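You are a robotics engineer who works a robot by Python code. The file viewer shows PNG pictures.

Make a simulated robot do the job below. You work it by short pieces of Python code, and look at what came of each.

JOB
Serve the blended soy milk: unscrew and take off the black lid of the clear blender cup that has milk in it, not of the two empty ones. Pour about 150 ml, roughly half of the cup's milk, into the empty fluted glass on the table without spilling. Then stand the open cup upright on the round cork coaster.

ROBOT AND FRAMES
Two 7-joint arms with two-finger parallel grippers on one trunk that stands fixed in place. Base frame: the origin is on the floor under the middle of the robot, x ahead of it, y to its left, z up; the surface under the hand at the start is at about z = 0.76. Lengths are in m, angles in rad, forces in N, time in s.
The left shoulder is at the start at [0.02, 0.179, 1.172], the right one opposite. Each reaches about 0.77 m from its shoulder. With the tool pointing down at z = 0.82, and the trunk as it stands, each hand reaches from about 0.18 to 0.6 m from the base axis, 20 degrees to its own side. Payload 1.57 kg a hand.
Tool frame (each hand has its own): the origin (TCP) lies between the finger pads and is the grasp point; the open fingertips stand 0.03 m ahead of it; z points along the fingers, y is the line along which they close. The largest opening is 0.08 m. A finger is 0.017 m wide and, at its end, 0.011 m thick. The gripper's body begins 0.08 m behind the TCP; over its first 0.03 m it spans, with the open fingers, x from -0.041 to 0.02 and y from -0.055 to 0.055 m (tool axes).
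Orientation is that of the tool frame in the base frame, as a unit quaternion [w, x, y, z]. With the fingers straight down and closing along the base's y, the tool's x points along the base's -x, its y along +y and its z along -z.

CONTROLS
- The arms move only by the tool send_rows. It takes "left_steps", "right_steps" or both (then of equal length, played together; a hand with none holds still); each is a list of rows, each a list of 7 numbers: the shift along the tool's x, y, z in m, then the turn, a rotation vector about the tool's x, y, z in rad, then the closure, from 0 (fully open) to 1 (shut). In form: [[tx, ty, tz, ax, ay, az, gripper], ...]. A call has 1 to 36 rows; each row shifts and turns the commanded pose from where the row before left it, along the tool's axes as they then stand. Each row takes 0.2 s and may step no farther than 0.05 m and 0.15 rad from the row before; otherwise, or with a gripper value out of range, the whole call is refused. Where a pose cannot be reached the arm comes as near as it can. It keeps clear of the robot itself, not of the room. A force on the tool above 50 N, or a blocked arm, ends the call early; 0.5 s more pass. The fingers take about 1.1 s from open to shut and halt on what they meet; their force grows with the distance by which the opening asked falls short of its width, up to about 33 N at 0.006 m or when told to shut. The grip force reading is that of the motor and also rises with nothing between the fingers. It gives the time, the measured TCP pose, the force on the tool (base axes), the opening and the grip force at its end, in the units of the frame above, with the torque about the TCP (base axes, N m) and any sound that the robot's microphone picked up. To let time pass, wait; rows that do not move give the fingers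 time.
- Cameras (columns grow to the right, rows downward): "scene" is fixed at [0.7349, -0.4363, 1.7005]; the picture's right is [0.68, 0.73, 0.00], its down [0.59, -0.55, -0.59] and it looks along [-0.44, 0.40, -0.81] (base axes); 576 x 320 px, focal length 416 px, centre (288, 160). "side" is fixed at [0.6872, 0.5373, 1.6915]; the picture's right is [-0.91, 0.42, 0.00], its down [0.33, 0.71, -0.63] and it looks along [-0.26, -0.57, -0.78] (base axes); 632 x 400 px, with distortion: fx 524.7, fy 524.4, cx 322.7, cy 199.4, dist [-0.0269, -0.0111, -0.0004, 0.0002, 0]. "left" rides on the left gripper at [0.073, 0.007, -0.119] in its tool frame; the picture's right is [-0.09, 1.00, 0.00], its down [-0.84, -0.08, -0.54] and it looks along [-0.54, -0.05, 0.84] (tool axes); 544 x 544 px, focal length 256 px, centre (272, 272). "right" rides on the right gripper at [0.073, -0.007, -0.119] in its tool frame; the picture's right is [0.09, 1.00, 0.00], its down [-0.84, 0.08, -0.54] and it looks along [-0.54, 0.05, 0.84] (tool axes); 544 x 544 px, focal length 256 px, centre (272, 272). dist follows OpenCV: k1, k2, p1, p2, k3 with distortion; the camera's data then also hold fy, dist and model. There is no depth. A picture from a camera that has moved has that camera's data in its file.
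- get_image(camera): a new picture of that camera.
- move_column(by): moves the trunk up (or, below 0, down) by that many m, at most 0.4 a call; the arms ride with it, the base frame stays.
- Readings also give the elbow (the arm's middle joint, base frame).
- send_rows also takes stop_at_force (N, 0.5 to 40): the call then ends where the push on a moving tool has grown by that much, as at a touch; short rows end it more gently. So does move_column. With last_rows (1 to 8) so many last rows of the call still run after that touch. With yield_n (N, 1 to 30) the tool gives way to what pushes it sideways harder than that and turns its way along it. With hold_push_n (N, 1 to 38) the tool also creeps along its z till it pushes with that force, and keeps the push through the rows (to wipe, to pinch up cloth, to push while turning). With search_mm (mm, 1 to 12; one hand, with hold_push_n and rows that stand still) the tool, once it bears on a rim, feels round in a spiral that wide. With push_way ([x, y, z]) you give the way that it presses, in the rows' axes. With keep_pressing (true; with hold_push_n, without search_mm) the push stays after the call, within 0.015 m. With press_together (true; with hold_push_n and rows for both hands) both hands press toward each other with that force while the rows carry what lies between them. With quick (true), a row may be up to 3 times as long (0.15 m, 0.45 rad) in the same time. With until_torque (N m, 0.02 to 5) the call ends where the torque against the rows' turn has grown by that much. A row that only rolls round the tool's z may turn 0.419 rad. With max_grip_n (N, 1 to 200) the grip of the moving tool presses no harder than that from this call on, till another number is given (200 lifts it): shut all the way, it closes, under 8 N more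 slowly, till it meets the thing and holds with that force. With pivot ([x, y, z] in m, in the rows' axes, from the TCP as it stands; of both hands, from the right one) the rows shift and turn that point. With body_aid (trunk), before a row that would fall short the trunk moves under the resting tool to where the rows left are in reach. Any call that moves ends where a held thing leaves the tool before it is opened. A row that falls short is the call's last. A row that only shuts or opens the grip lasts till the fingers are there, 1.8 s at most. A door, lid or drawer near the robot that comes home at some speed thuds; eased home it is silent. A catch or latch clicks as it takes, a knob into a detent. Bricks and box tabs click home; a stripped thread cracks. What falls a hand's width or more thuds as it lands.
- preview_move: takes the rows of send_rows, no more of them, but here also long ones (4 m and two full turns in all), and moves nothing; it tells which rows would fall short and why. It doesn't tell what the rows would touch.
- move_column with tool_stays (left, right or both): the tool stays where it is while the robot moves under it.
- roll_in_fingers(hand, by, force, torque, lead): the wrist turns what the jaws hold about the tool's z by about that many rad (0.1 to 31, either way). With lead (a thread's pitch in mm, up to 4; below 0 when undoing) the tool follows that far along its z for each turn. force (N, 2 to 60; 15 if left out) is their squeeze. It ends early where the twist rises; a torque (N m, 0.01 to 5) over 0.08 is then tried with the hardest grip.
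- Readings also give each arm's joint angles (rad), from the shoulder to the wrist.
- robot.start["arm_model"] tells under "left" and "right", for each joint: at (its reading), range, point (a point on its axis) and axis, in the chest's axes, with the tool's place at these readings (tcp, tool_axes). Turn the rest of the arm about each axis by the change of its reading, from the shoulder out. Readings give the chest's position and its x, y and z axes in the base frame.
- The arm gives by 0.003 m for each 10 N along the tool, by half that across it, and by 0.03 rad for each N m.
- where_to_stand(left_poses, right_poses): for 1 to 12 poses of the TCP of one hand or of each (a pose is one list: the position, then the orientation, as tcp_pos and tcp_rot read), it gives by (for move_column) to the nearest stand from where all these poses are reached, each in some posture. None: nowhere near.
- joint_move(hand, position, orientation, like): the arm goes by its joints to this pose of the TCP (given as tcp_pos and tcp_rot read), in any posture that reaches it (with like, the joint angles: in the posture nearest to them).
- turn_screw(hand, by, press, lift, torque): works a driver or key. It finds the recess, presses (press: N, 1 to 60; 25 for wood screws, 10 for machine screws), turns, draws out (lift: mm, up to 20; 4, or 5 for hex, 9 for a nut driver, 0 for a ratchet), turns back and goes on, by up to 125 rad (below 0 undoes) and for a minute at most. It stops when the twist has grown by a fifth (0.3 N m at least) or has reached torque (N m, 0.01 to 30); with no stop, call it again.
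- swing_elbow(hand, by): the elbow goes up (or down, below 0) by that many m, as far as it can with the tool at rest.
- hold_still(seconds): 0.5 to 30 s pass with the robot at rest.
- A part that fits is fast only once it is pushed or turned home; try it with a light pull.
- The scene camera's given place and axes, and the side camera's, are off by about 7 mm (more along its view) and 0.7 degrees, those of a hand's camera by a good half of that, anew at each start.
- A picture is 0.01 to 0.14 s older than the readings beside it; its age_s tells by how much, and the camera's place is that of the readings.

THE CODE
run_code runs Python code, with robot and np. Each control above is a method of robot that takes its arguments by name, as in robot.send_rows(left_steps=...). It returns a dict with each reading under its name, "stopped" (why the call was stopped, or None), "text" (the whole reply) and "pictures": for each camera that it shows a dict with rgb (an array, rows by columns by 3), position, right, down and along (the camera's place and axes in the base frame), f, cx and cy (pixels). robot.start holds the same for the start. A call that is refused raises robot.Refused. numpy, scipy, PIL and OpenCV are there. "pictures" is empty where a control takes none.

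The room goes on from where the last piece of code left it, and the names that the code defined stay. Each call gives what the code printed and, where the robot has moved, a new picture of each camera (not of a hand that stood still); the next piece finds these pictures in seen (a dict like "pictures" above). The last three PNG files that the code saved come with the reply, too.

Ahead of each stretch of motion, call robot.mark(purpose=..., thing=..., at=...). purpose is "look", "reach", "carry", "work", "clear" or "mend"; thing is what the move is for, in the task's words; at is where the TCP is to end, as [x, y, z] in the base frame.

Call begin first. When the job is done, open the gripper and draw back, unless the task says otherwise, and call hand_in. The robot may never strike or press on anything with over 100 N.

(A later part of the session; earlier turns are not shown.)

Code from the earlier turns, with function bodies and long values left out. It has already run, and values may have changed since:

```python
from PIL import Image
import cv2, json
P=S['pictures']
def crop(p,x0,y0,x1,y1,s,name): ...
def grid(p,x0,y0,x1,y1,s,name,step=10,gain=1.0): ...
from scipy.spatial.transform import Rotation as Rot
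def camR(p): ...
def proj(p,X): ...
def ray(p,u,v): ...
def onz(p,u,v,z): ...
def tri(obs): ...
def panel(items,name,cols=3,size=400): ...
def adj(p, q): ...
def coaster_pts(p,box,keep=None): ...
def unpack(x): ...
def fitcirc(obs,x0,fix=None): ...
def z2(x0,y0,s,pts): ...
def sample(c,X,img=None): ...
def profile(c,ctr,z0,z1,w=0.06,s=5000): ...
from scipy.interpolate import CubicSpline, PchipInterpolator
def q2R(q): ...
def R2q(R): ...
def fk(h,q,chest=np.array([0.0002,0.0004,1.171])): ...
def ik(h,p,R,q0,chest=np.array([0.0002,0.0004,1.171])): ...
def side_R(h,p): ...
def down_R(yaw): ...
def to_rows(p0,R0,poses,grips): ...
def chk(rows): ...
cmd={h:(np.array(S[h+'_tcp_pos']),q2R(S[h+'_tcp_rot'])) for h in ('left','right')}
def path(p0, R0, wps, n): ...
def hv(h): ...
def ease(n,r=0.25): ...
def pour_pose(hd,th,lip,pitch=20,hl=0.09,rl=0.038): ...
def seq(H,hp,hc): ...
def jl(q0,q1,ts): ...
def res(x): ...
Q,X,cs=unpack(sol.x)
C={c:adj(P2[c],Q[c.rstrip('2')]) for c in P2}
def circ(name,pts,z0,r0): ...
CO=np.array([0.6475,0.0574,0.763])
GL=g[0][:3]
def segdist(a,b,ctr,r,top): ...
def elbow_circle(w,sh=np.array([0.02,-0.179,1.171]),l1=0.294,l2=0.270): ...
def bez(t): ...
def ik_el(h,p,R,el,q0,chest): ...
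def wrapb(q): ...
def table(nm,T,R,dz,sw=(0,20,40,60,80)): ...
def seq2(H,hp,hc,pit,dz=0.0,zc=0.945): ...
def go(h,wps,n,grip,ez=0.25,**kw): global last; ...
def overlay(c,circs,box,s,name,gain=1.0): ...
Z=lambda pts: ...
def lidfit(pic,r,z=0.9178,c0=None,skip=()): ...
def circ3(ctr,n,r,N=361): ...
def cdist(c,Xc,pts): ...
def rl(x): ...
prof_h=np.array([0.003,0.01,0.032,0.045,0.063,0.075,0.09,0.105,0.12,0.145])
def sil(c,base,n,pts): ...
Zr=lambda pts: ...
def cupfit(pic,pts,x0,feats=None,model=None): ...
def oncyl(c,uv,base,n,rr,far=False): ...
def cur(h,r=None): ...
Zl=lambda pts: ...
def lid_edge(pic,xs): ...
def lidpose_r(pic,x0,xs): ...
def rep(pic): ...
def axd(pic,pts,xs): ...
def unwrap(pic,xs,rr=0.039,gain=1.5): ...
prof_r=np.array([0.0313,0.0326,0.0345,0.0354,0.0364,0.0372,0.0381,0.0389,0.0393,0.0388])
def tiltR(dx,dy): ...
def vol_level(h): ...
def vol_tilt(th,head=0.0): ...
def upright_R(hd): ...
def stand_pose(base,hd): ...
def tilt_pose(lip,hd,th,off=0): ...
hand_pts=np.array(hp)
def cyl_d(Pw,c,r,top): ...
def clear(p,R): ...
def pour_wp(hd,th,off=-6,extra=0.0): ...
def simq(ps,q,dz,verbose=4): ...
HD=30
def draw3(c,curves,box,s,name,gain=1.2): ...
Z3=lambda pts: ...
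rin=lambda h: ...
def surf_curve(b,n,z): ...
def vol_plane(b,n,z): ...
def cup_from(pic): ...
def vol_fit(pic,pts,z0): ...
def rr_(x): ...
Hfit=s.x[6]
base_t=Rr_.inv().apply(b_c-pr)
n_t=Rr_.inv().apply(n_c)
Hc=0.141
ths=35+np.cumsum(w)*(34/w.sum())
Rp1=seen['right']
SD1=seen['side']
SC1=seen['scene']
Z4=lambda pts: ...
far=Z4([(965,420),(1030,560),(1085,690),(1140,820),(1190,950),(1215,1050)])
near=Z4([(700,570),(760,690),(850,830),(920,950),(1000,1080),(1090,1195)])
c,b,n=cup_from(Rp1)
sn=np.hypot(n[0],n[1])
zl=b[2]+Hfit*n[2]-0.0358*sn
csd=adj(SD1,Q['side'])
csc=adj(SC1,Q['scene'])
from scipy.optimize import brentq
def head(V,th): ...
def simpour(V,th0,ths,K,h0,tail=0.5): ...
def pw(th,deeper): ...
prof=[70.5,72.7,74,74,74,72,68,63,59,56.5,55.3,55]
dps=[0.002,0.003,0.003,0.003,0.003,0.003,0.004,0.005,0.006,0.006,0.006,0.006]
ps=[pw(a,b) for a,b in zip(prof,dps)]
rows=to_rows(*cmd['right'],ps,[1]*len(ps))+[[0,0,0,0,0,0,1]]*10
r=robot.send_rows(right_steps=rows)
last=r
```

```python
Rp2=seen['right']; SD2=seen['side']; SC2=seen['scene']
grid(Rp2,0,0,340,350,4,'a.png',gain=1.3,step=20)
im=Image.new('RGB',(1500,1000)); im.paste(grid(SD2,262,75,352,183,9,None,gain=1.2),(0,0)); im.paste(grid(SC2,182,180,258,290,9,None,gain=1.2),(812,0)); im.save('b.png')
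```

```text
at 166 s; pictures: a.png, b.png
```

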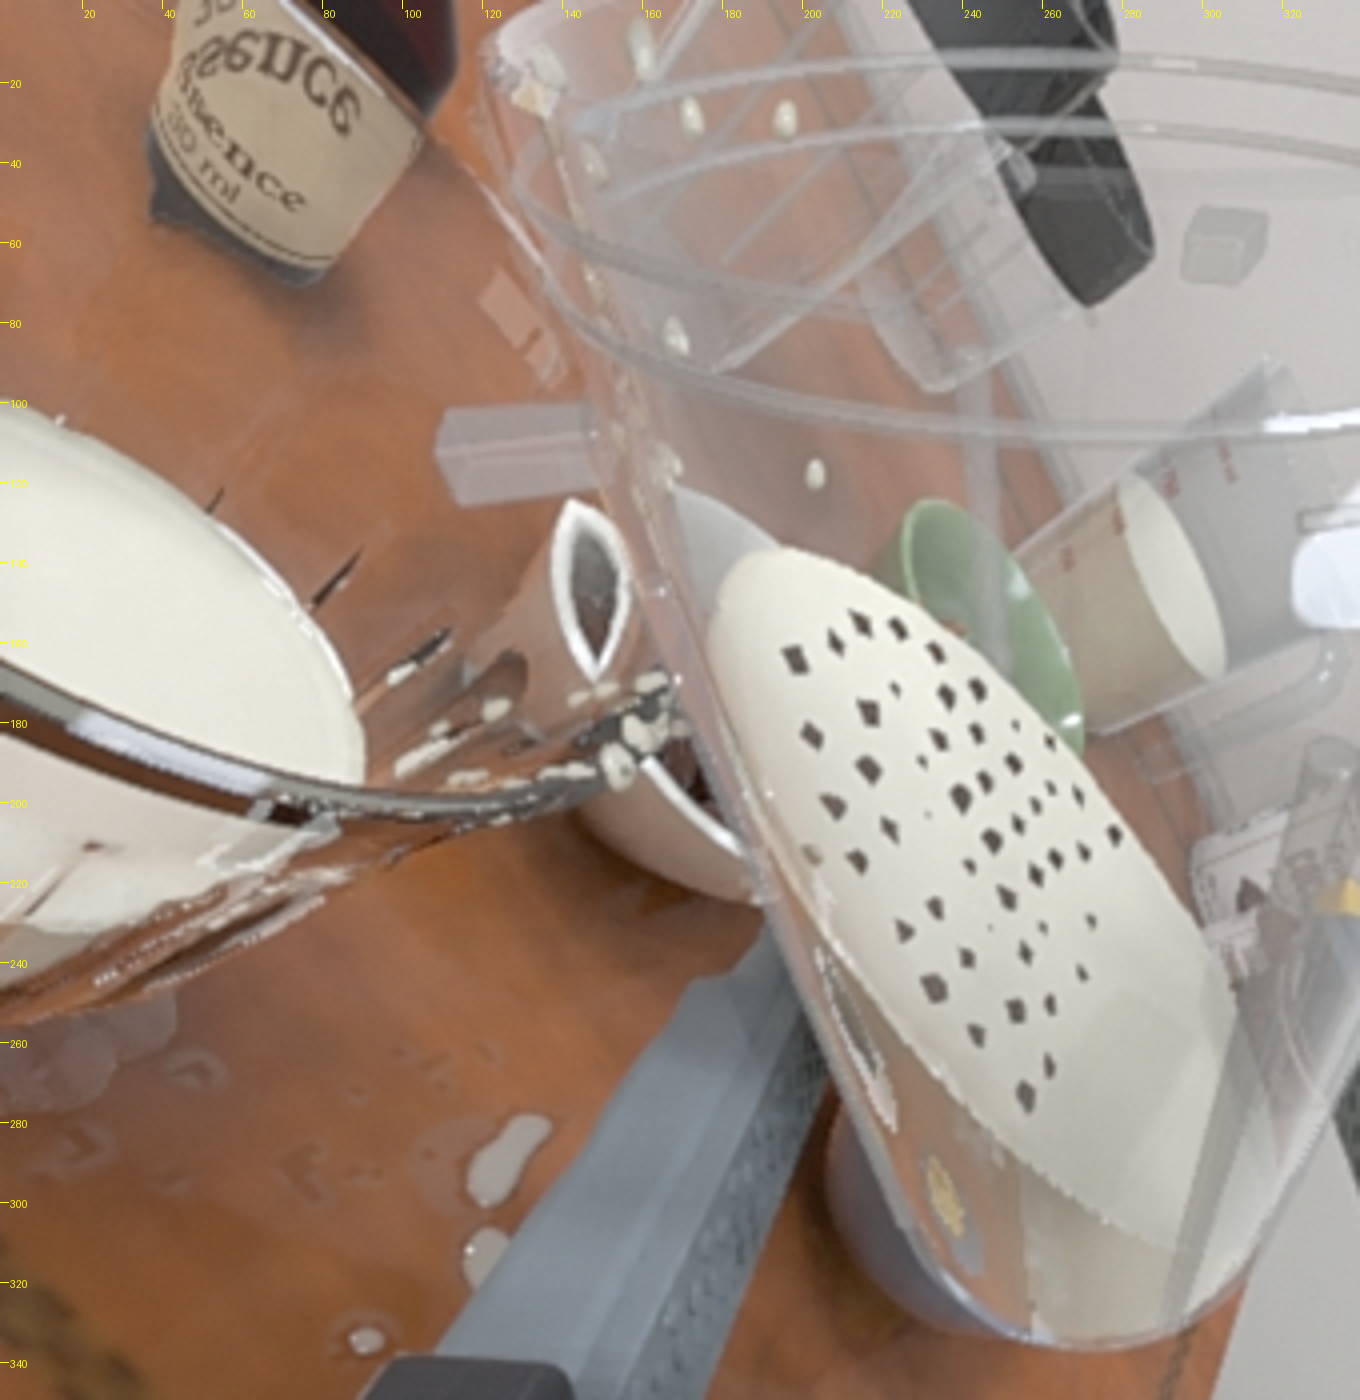

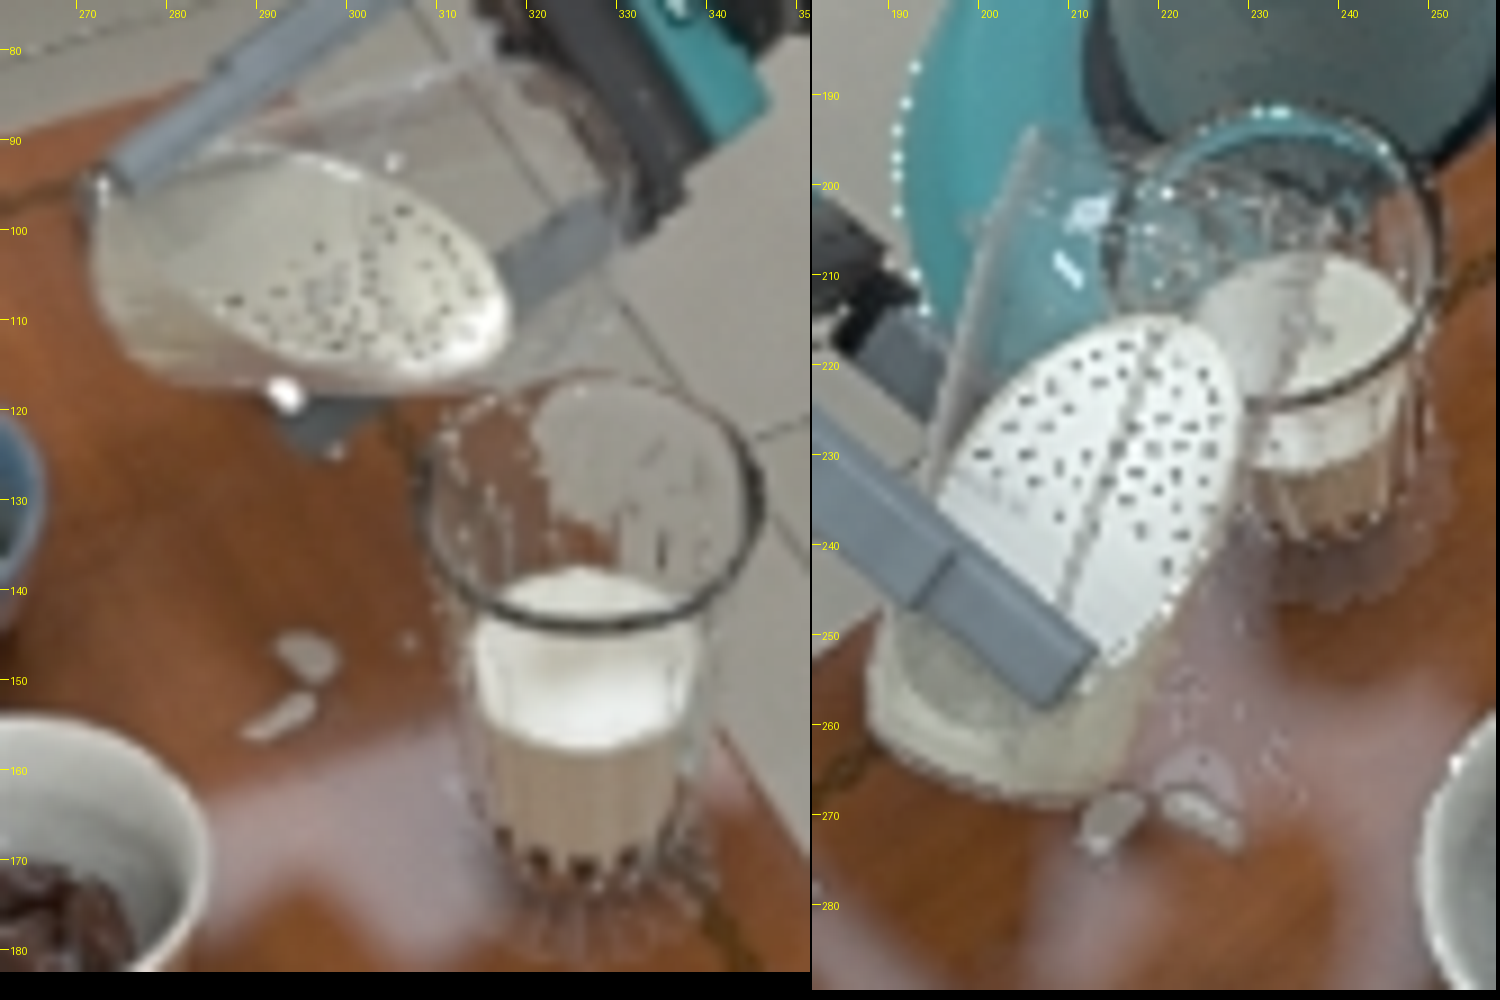

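```python
far=Z4([(780,547),(880,578),(980,655),(1080,760),(1160,870),(1225,985)]); near=Z4([(710,630),(735,740),(790,870),(880,1010),(990,1130),(1105,1220)])
for nm,pp in (('far',far),('near',near),('both',far+near)): print(nm,vol_fit(Rp2,pp,0.905))
csd=adj(SD2,Q['side']); csc=adj(SC2,Q['scene']); c2_=adj(Rp2,Q['right'])
g=fitcirc([(csd,z2(262,75,9,[(475,655),(505,722),(585,750),(660,728),(695,660),(580,567)])),(csc,z2(182,180,9,[(1270-812,470),(1340-812,458),(1320-812,252),(1390-812,280)])),(c2_,Z4([(0,400),(150,475),(280,600),(362,740)]))],[GL[0],GL[1],0.83,0.03]); print('glass level',g)
for zb in (0.770,0.775):
    z=np.arange(zb,g[0][2],0.0005); rg=np.interp(z,[0.768,0.785,0.822,0.86],[0.0245,0.0295,0.0345,0.0385])-(0.0345+(g[0][2]-0.822)*0.105-g[0][3]); print(zb,(np.pi*rg**2*0.0005).sum()*1e6)
```

```text
far (np.float64(0.9138226698988668), 160.43132986844293, array([ 2.5, -0.3, -1. , -1.8, -2. , -2.1]), np.float64(55.2771893093899))
near (np.float64(0.9138574051791257), 160.6444163859865, array([ 1.7,  1.5,  0.2, -0.4,  0.6,  1.4]), np.float64(55.2771893093899))
both (np.float64(0.9138236102899843), 160.4370986265067, array([ 2.5, -0.3, -1. , -1.8, -2. , -2.1,  1.6,  1.5,  0.2, -0.4,  0.6,  1.4]), np.float64(55.2771893093899))
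glass level (array([ 0.3183, -0.2141,  0.838 ,  0.0319]), array([ 2.3,  0.3, -0.7, -0.4,  1.2,  0.5, -0. ,  0. , -0.2, -0.7, -0.1, -0.6,  1.7, -1.3]))
0.77 162.35524010893414
0.775 155.1284839201786
at 166 s; pictures: none, as the robot has not moved
```

```python
N=36; HC=10
p0,R0=cmd['right']
# first right the cup while backing away from the glass, then carry
pre=[pour_wp(HD,th,extra=e) for th,e in zip(55-55*ease(12,0.4),np.linspace(0.006,0.015,12))]
pa,Ra=pour_wp(HD,55,extra=0.006); dp=p0-pa
pre=[(p+dp*max(0,1-(k+1)/4),R) for k,(p,R) in enumerate(pre)]
pend,Rend=stand_pose([CO[0],CO[1],0.875],HC)
W=np.array([pre[-1][0],[0.405,-0.29,0.958],stand_pose([0.44,-0.2,0.915],28)[0],stand_pose([0.465,-0.05,0.91],22)[0],stand_pose([0.54,0.045,0.895],14)[0],pend])
dd=np.r_[0,np.cumsum(np.linalg.norm(np.diff(W,axis=0),axis=1))]; sp=CubicSpline(dd/dd[-1],W,bc_type='natural')
M_=28; t=(np.arange(M_*20)+.5)/(M_*20); v=np.sin(np.minimum(1,np.minimum(t/0.3,(1-t)/0.35))*np.pi/2)**2; s=np.cumsum(v); s=(s/s[-1])[19::20]
ps=[]
for k in range(N):
    p,R=pre[min(k,11)]; j=k-(N-M_)
    if j>=0:
        p=p+sp(s[j])-W[0]; R=Rot.from_rotvec([0,0,np.radians((HC-HD)*s[j])])*R
    ps.append((p,R))
rows=to_rows(p0,R0,ps,[1]*N); print(chk(rows))
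mins={}
for p,R in ps:
    for k,v in clear(p,R).items(): mins[k]=min(mins.get(k,9),float(min(v)))
print(mins); print('final',clear(*stand_pose([CO[0],CO[1],0.764],HC)))
a=simq(ps,np.array(last['right_joint angles']),0.09); print('min|j6|',np.abs(a[:,5]).min(),np.abs(np.diff(a[:,:7],axis=0)).max(),a[:,7].max(),a[-1],a[:,11].min())
b=simq([stand_pose([CO[0],CO[1],0.764],HC)],a[-1,:7],0.0); print(b)
pv=robot.preview_move(right_steps=rows+to_rows(*ps[-1],[(pend-[0,0,0.025],Rend)],[1])[:0])['text']; print(pv)
assert min(mins.values())>0.009 and 'every row' in pv and np.abs(a[:,5]).min()>0.3
robot.mark(purpose="carry",thing="open blender cup: onto the cork coaster",at=[float(v) for v in stand_pose([CO[0],CO[1],0.764],HC)[0]])
r=robot.send_rows(right_steps=rows); print(r['stopped']); print(r['text']); last=r
cmd['right']=ps[-1]; print(cmd['right'][0])
```

```text
(np.float64(0.0297), np.float64(0.1198))
{'glass': 0.013, 'bottle': 0.054, 'e1': 0.035, 'dates': 0.075, 'blue': 0.056, 'blender': 0.131, 'table': 0.095}
final {'glass': (np.float64(0.332), np.float64(0.174)), 'bottle': (np.float64(0.174), np.float64(0.064)), 'e1': (np.float64(0.059), np.float64(0.029)), 'dates': (np.float64(0.241), np.float64(0.159)), 'blue': (np.float64(0.375), np.float64(0.305)), 'blender': (np.float64(0.134), np.float64(0.13)), 'table': (np.float64(0.004), np.float64(0.03))}
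min|j6| 0.3936807164396766 0.2957052791315231 1.3822587974002409e-06 [ 1.0527 -0.0046 -1.6545  0.7914 -0.3057 -0.667  -1.2519  0.      0.2718 -0.1497  1.1088  0.193 ] 0.14185159176001838
[[ 1.0156 -0.0671 -1.6667  0.6448 -0.3952 -0.6015 -1.1563  0.      0.2639 -0.1315  1.0106  0.1155]]
every row is in reach
None
clock: 176.1
left_tcp_pos: [0.3682, 0.4182, 1.0284]
left_tcp_rot: [0.0, 0.609, 0.793, -0.001]
left_wrist_force: [-0.2, 0.5, 0.3]
left_wrist_torque: [-0.02, 0.04, 0.0]
left_width: 0.0794
left_finger_force: 0.1
left_joint angles: [1.384, 1.384, -1.401, 1.648, 1.536, -1.56, -1.049]
left_elbow: [0.1021, 0.4623, 1.2438]
right_tcp_pos: [0.6418, 0.0562, 0.9228]
right_tcp_rot: [-0.07, 0.817, 0.036, 0.572]
right_wrist_force: [0.3, -0.1, -3.1]
right_wrist_torque: [-0.02, 0.06, 0.03]
right_width: 0.0671
right_finger_force: 29.9
right_joint angles: [1.037, -0.007, -1.611, 0.789, -0.312, -0.667, -1.292]
right_elbow: [0.2712, -0.151, 1.1058]
right joints allow a turn about the tool's z of: [2.967, -2.269]
trunk travel left (down, up): [-0.307, 0.263]
chest position: [0.0011, -0.0002, 1.2537]
chest axes: [[1.0, 0.0, -0.0003], [0.0, 1.0, -0.0001], [0.0003, 0.0001, 1.0]]
[0.6408 0.0564 0.9238]
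at 176 s; pictures: scene, right, side
```

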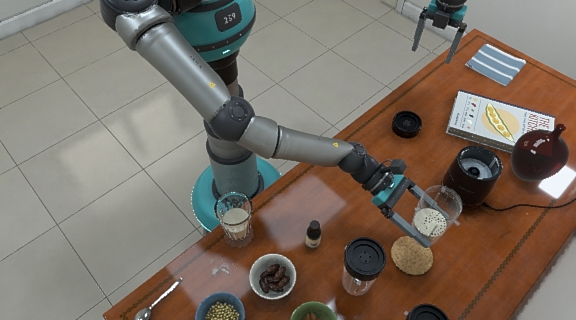

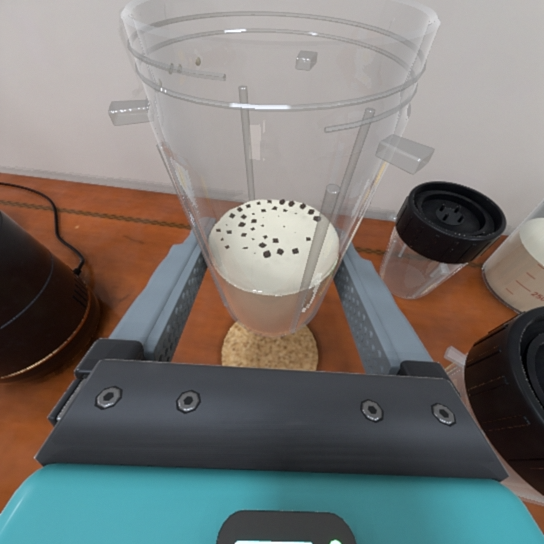

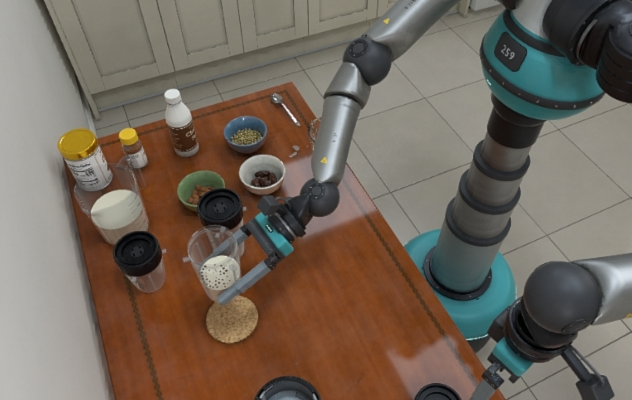

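```python
Rc=seen['right']; c,b,n=cup_from(Rc); print('cup base',b,'tilt',np.degrees(n[:2]))
cp=coaster_pts(Rc,(212,318,328,362),lambda c:((c[:,0]<236)|(c[:,0]>306))&(c[:,1]<358)&(c[:,1]>328))
print('coaster',fitcirc([(c,list(cp))],[CO[0],CO[1],0.763,0.049],{2:0.763}))
draw3(c,[(circ3(CO,np.array([0,0,1.]),0.0492,60),(0,255,0)),(circ3(b+n*0.003,n,0.0313,40),(255,0,0)),(circ3(b+n*Hc,n,0.038,60),(255,0,0))],(100,0,460,380),3,'a.png')
print(np.linalg.norm(b[:2]-CO[:2]))
assert np.linalg.norm(b[:2]-CO[:2])<0.006
r=robot.move_column(by=-0.09); print(r['stopped'],r['right_tcp_pos'],r['right_wrist_force'],r['left_tcp_pos']); last=r
assert not r['stopped']
pr,Rr_=cur('right'); print('base now',pr+Rr_.apply(base_t))
at=Rr_.inv().apply([0,0,-1])
rows=[[*(float(v) for v in at*d),0,0,0,1] for d in [0.004]*3+[0.003]+[0.0015]*10]
r=robot.send_rows(right_steps=rows,stop_at_force=4.0); print(r['stopped']); print(r['text']); last=r
pr,Rr_=cur('right'); print('base now',pr+Rr_.apply(base_t),np.degrees(Rr_.apply(n_t)[:2]))
```

```text
cup base [0.6479 0.0573 0.8731] tilt [0.1846 0.178 ]
coaster (array([0.6507, 0.0608, 0.763 , 0.0476]), array([-0.6, -0.2,  0.1, -0.2,  0.3,  0.2, -0. , -0.1,  0.5, -3.8, -1.5,  1.4,  0.4,  3.5,  1.8, -1.2, -0.4]))
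0.0004164683526915863
None [0.6411, 0.0569, 0.8333] [0.3, -0.1, -2.8] [0.3683, 0.4177, 0.9402]
base now [0.6476 0.0578 0.7844]
stopped in row 9 (right hand): the force on the tool changed by as much as was asked; the commanded pose now lies on the row's line, as far along as the tool got
clock: 181.5
left_tcp_pos: [0.3681, 0.4192, 0.9394]
left_tcp_rot: [0.0, 0.609, 0.793, -0.001]
left_wrist_force: [0.2, -0.1, -0.3]
left_wrist_torque: [-0.01, 0.01, 0.0]
left_width: 0.0794
left_finger_force: 0.0
left_joint angles: [1.429, 1.386, -1.45, 1.648, 1.543, -1.555, -1.047]
left_elbow: [0.1039, 0.4582, 1.1579]
right_tcp_pos: [0.6411, 0.0565, 0.8152]
right_tcp_rot: [-0.07, 0.817, 0.036, 0.572]
right_wrist_force: [-0.4, -0.7, -1.6]
right_wrist_torque: [-0.02, 0.0, 0.0]
right_width: 0.0671
right_finger_force: 30.0
right_joint angles: [1.012, -0.058, -1.63, 0.67, -0.377, -0.614, -1.21]
right_elbow: [0.2635, -0.1313, 1.0091]
right joints allow a turn about the tool's z of: [3.316, -2.269]
trunk travel left (down, up): [-0.216, 0.354]
chest position: [0.0001, -0.0009, 1.163]
chest axes: [[1.0, 0.0, -0.0001], [0.0, 1.0, 0.0], [0.0001, 0.0, 1.0]]
stopped in row 9 (right hand): the force on the tool changed by as much as was asked; the commanded pose now lies on the row's line, as far along as the tool got
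base now [0.6475 0.0573 0.7663] [0.3601 0.1425]
at 182 s; pictures: scene, right, left, side, a.png
```

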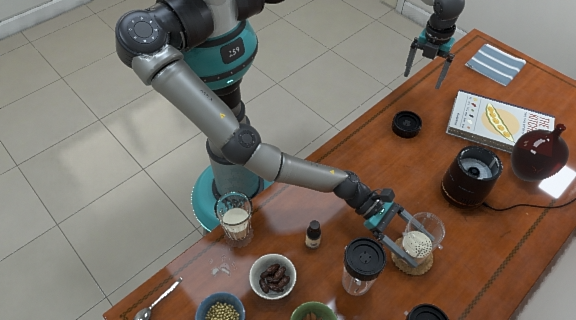

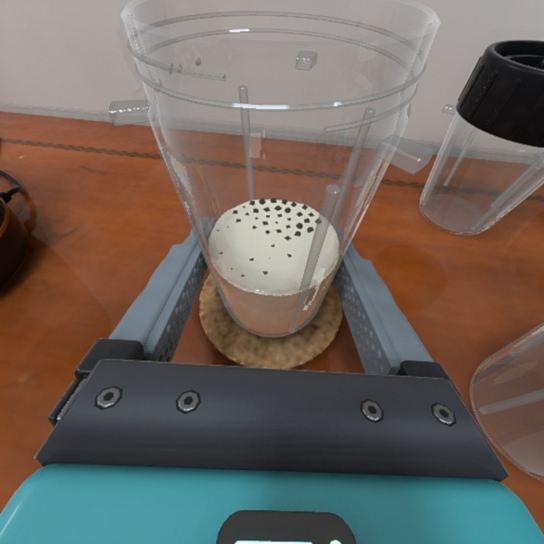

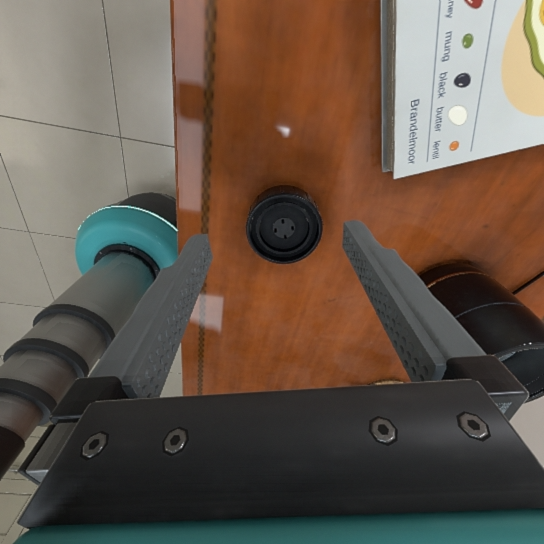

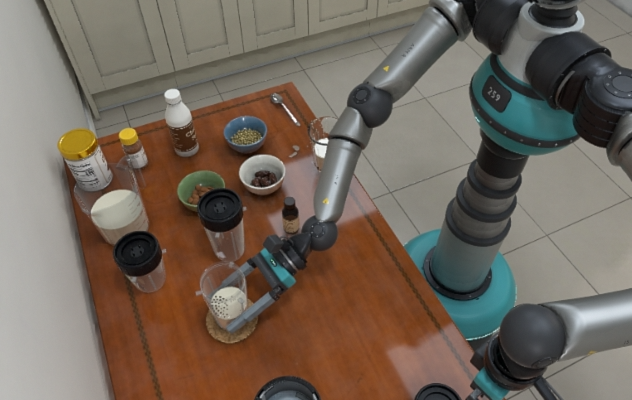

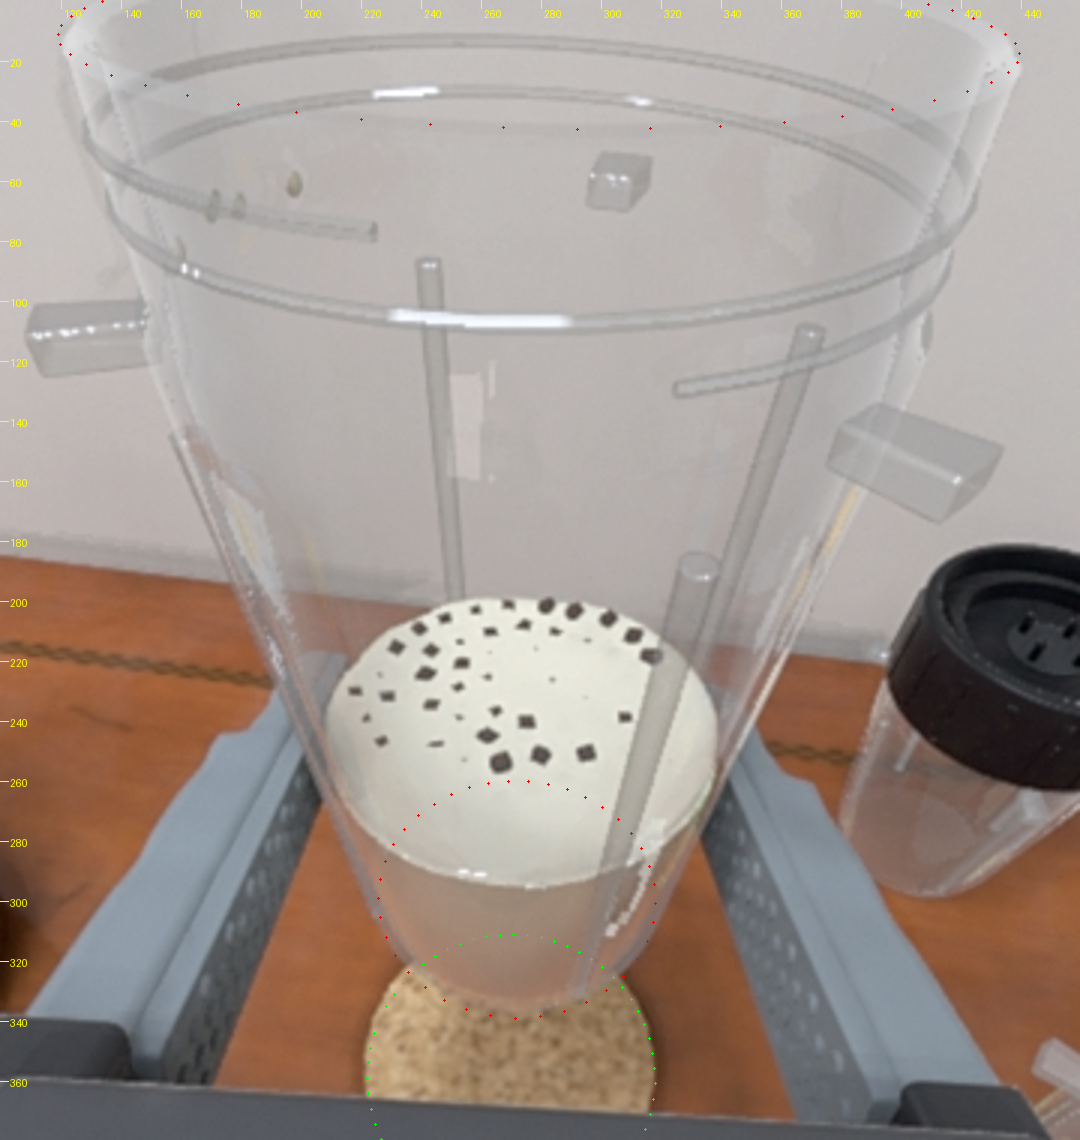

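```python
pr,Rr_=cur('right')
p1=pr-[0,0,0.0007]
wps=[(p1-0.07*hv(HC)+[0,0,0.003],Rr_),(p1-0.115*hv(HC)+[0,0,0.035],Rr_),(p1-0.15*hv(HC)+[0,0.01,0.10],Rr_)]
ps=[(p1,Rr_),(p1,Rr_)]+path(p1,Rr_,wps,14)
rows=to_rows(pr,Rr_,ps,[1,0]+[0]*14); rows[1][:6]=[0]*6
a=simq(ps,np.array(last['right_joint angles']),0.0); print('forearm-glass',a[:,11].min(),np.abs(a[:,5]).min())
mins={}
for p,R in ps:
    for k,v in clear(p,R).items(): mins[k]=min(mins.get(k,9),float(v[1]))
print(mins)
pv=robot.preview_move(right_steps=rows)['text']; print(pv); assert 'every row' in pv and a[:,11].min()>0.09
robot.mark(purpose="clear",thing="open blender cup on the coaster",at=[float(v) for v in ps[-1][0]])
r=robot.send_rows(right_steps=rows); print(r['stopped']); print(r['text']); last=r
```

```text
forearm-glass 0.07662055966795278 0.6077074815283583
{'glass': 0.133, 'bottle': 0.04, 'e1': 0.03, 'dates': 0.143, 'blue': 0.287, 'blender': 0.13, 'table': 0.032}
every row is in reach
Traceback (most recent call last):
  File "code87", line 12, in <module>
    pv=robot.preview_move(right_steps=rows)['text']; print(pv); assert 'every row' in pv and a[:,11].min()>0.09
                                                                       ^^^^^^^^^^^^^^^^^^^^^^^^^^^^^^^^^^^^^^^^
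AssertionError
at 183 s; pictures: scene, side
```

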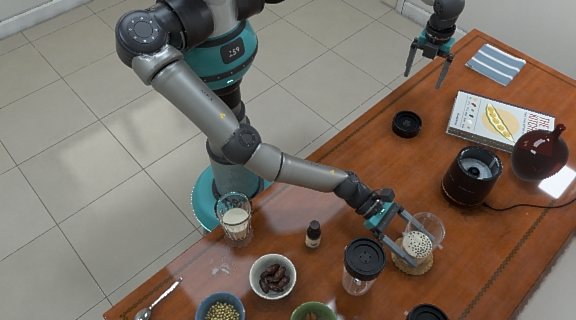

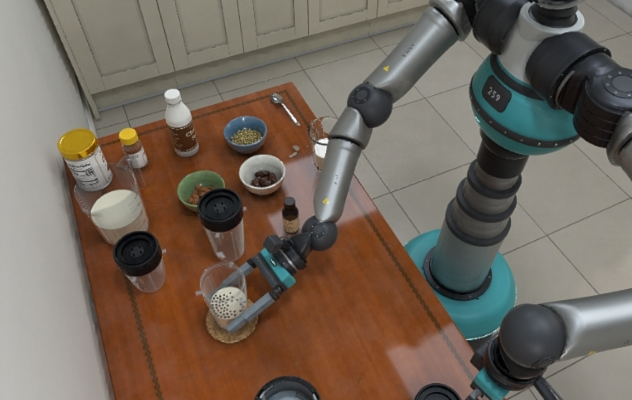

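```python
def pitchdown(R,deg): return Rot.from_rotvec(np.radians(deg)*hv(HC+90))*R
wps=[(p1-0.035*hv(HC)+[0,0,0.008],pitchdown(Rr_,4)),(p1-0.08*hv(HC)+[0,0,0.035],pitchdown(Rr_,12)),(p1-0.13*hv(HC)+[0,0.015,0.11],pitchdown(Rr_,22))]
ps=[(p1,Rr_),(p1,Rr_)]+path(p1,Rr_,wps,14)
rows=to_rows(pr,Rr_,ps,[1,0]+[0]*14); rows[1][:6]=[0]*6
a=simq(ps,np.array(last['right_joint angles']),0.0); print('forearm-glass',a[:,11].round(3),np.abs(a[:,5]).min(),a[:,7].max())
mins={}
for p,R in ps:
    for k,v in clear(p,R).items(): mins[k]=min(mins.get(k,9),float(v[1]))
print(mins)
# open fingers, hand body and camera against the standing cup
fp=np.array([[x,sy*0.04,z] for sy in(-1,1) for x in(-0.0085,0.0085) for z in np.arange(-0.08,0.031,0.004)]+[list(v) for v in hand_pts if v[2]<=-0.08])
bc=pr+Rr_.apply(base_t); o=[]
for p,R in ps:
    Pw=R.apply(fp)+p-bc; h=Pw[:,2]; rr=np.where((h>0.11)&(h<0.125),0.052,np.interp(h,prof_h,prof_r)); o.append(np.hypot(np.maximum(np.linalg.norm(Pw[:,:2],axis=1)-rr,0),np.maximum(h-Hc,0)).min())
print(np.round(o,4))
pv=robot.preview_move(right_steps=rows)['text']; print(pv); assert 'every row' in pv and a[:,11].min()>0.10 and min(o)>0.001
robot.mark(purpose="clear",thing="open blender cup on the coaster",at=[float(v) for v in ps[-1][0]])
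r=robot.send_rows(right_steps=rows); print(r['stopped']); print(r['text']); last=r
```

```text
forearm-glass [0.116 0.116 0.114 0.108 0.102 0.101 0.104 0.111 0.12  0.129 0.14  0.151 0.163 0.174 0.181 0.183] 0.6077074815283583 5.864919882242338e-07
{'glass': 0.156, 'bottle': 0.043, 'e1': 0.03, 'dates': 0.148, 'blue': 0.293, 'blender': 0.13, 'table': 0.032}
[0.0034 0.0034 0.0033 0.0034 0.0034 0.0061 0.0128 0.0219 0.0316 0.041  0.0501 0.0459 0.0522 0.0676 0.0731 0.0739]
every row is in reach
None
clock: 186.3
left_tcp_pos: [0.368, 0.4192, 0.9394]
left_tcp_rot: [0.0, 0.609, 0.793, 0.0]
left_wrist_force: [-0.2, 0.0, 0.4]
left_wrist_torque: [-0.03, 0.03, -0.01]
left_width: 0.0794
left_finger_force: 0.1
left_joint angles: [1.428, 1.386, -1.45, 1.648, 1.543, -1.555, -1.047]
left_elbow: [0.1039, 0.4582, 1.1579]
right_tcp_pos: [0.5136, 0.0469, 0.9231]
right_tcp_rot: [-0.05, 0.911, 0.042, 0.406]
right_wrist_force: [-0.1, -0.2, -0.1]
right_wrist_torque: [-0.01, 0.0, 0.03]
right_width: 0.0801
right_finger_force: 0.1
right_joint angles: [1.243, 0.307, -1.525, 1.733, 0.435, -1.33, -1.71]
right_elbow: [0.2898, -0.2392, 1.0735]
right joints allow a turn about the tool's z of: [3.316, -2.269]
trunk travel left (down, up): [-0.216, 0.354]
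chest position: [0.0, -0.0008, 1.1631]
chest axes: [[1.0, 0.0, -0.0001], [0.0, 1.0, -0.0001], [0.0001, 0.0001, 1.0]]
at 186 s; pictures: scene, right, side
```

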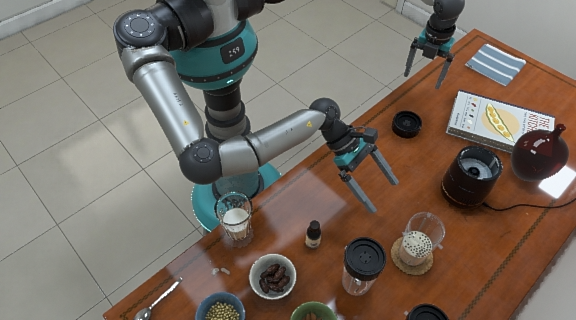

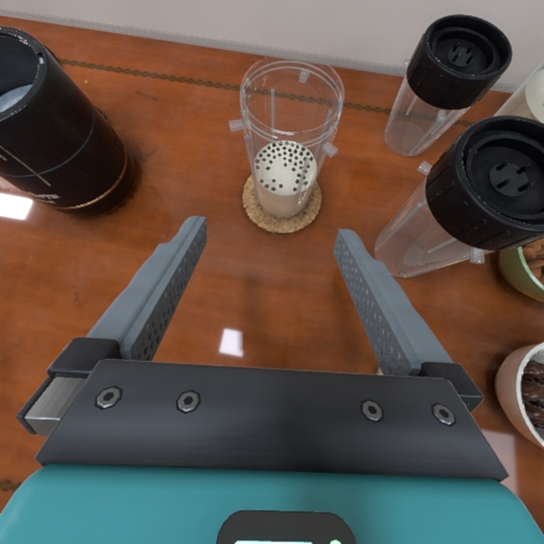

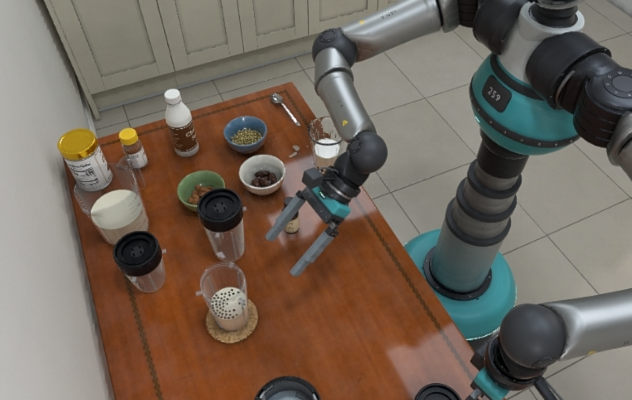

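```python
a0=np.asarray(P['scene']['rgb']).astype(np.float32); a1=np.asarray(seen['scene']['rgb']).astype(np.float32)
b0=np.asarray(P['side']['rgb']).astype(np.float32); b1=np.asarray(seen['side']['rgb']).astype(np.float32)
d1=np.abs(cv2.GaussianBlur(a1,(0,0),1)-cv2.GaussianBlur(a0,(0,0),1)).max(2); d2=np.abs(cv2.GaussianBlur(b1,(0,0),1)-cv2.GaussianBlur(b0,(0,0),1)).max(2)
im=np.zeros((720,632),np.uint8); im[:320,:576]=(d1*4).clip(0,255); im[320:]=(d2*4).clip(0,255); Image.fromarray(im).resize((1264,1440)).save('a.png')
grid(seen['scene'],170,95,470,320,4,'b.png',step=20)
cF=adj(seen['right'],Q['right'])
draw3(cF,[(circ3(CO,np.array([0,0,1.]),0.0492,60),(0,255,0)),(circ3(np.r_[CO[:2],0.766+Hc],np.array([0,0,1.]),0.038,60),(255,0,0))],(210,45,360,245),5,'c.png')
```

```text
at 186 s; pictures: a.png, b.png, c.png
```

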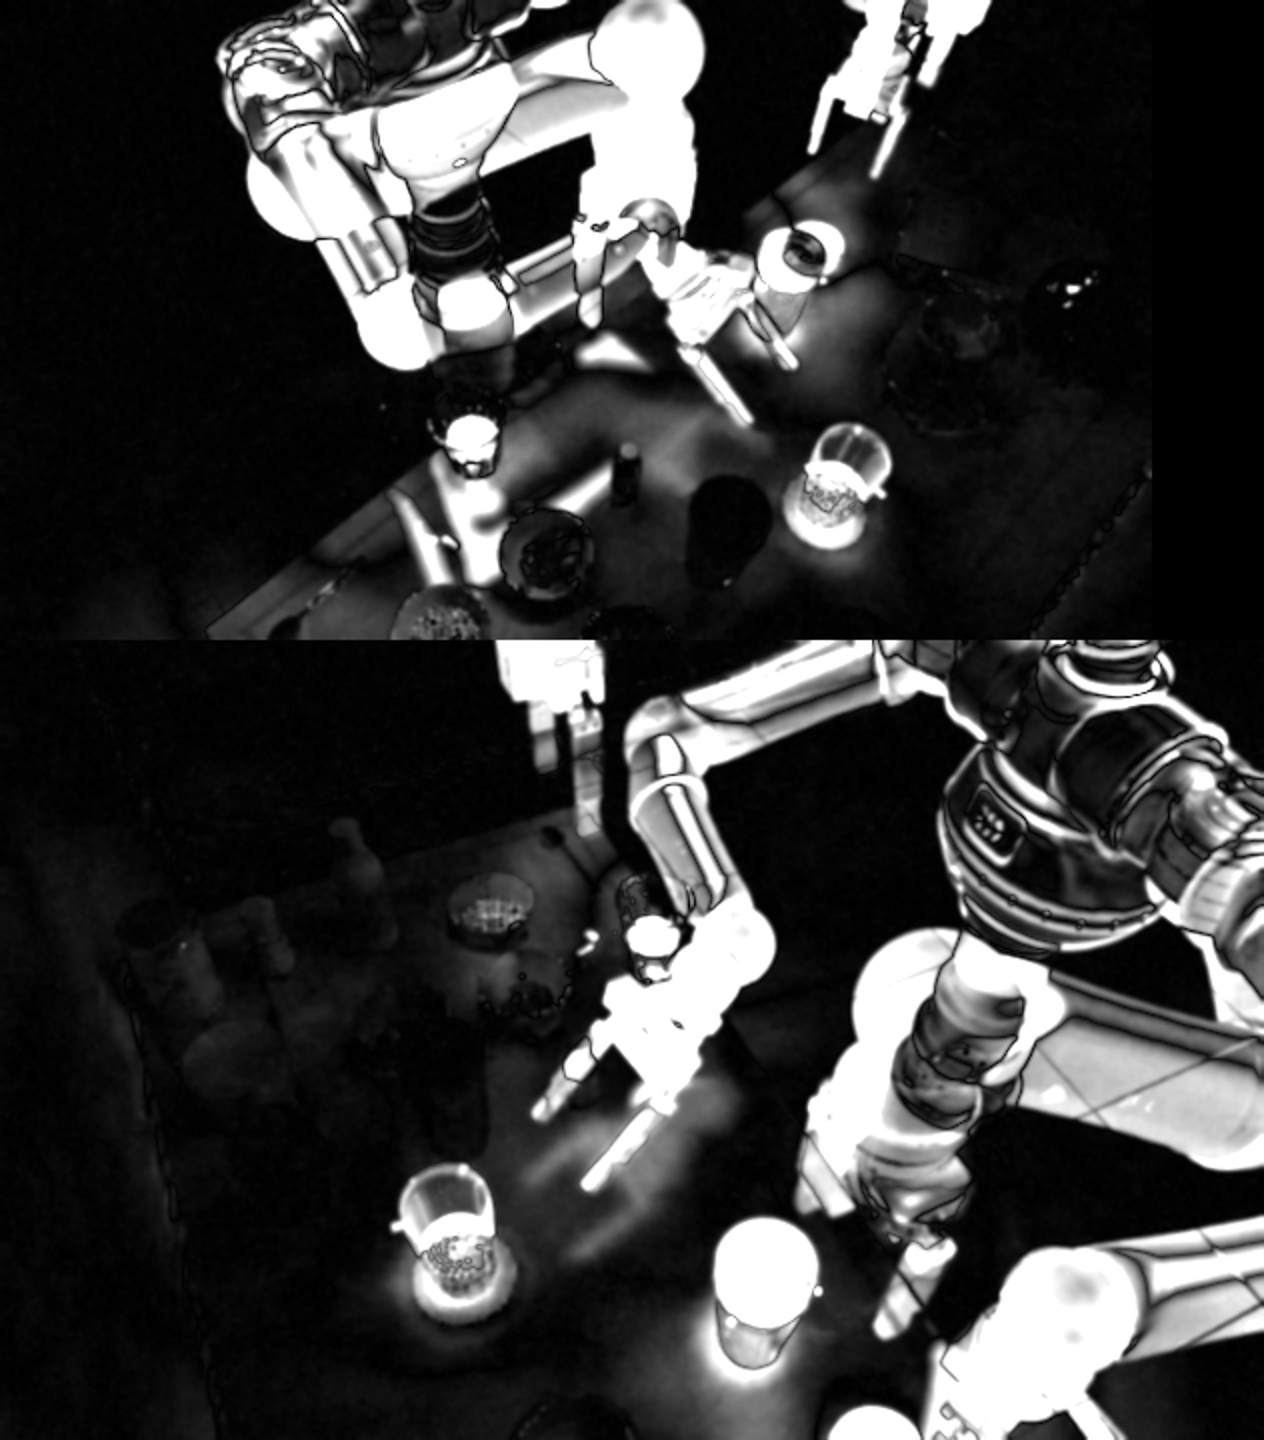

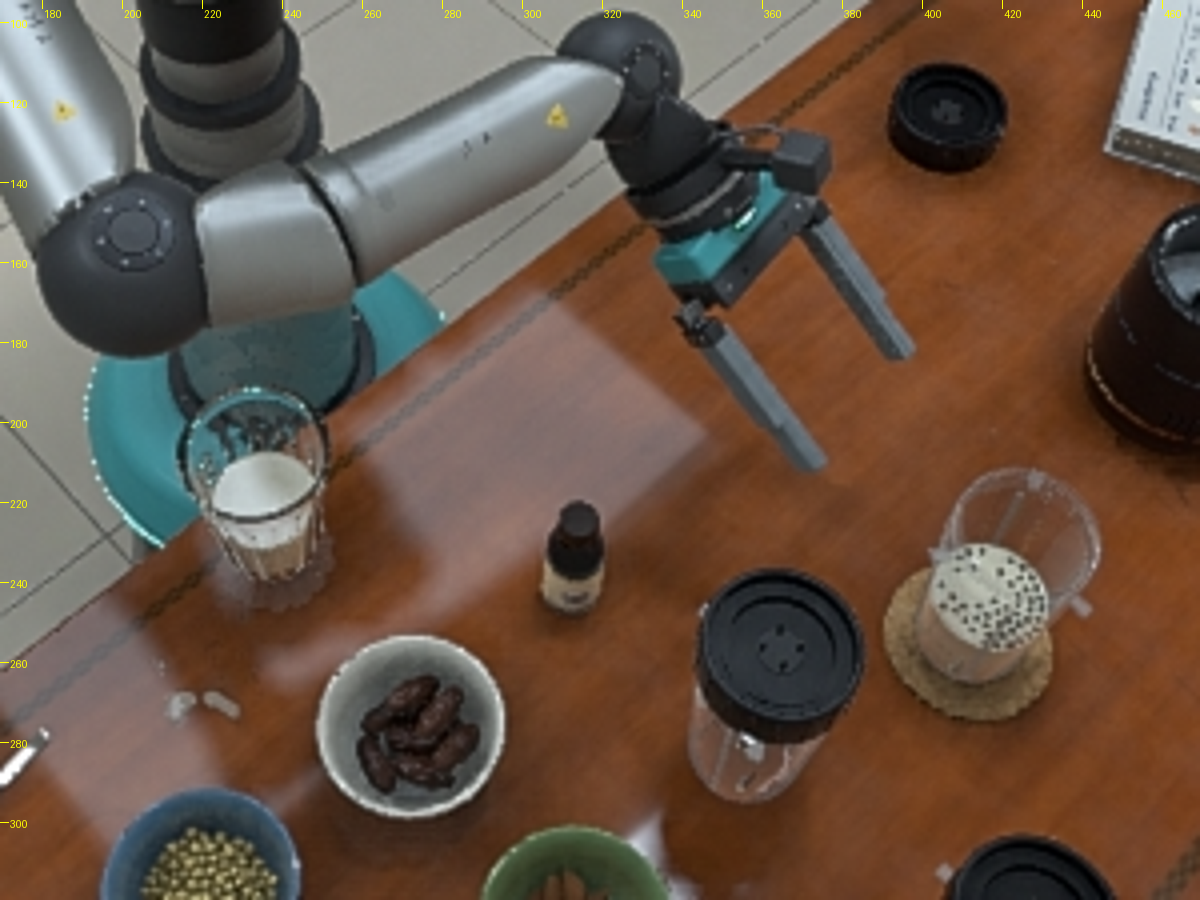

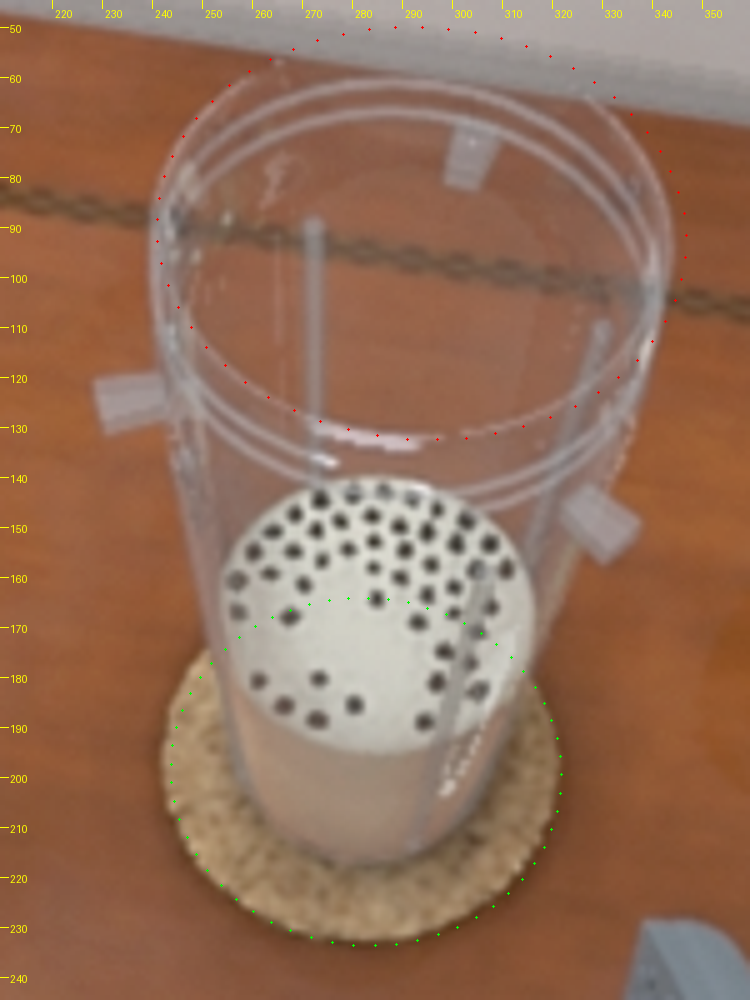

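Request:
hand_in()

```text
Handed in.
```

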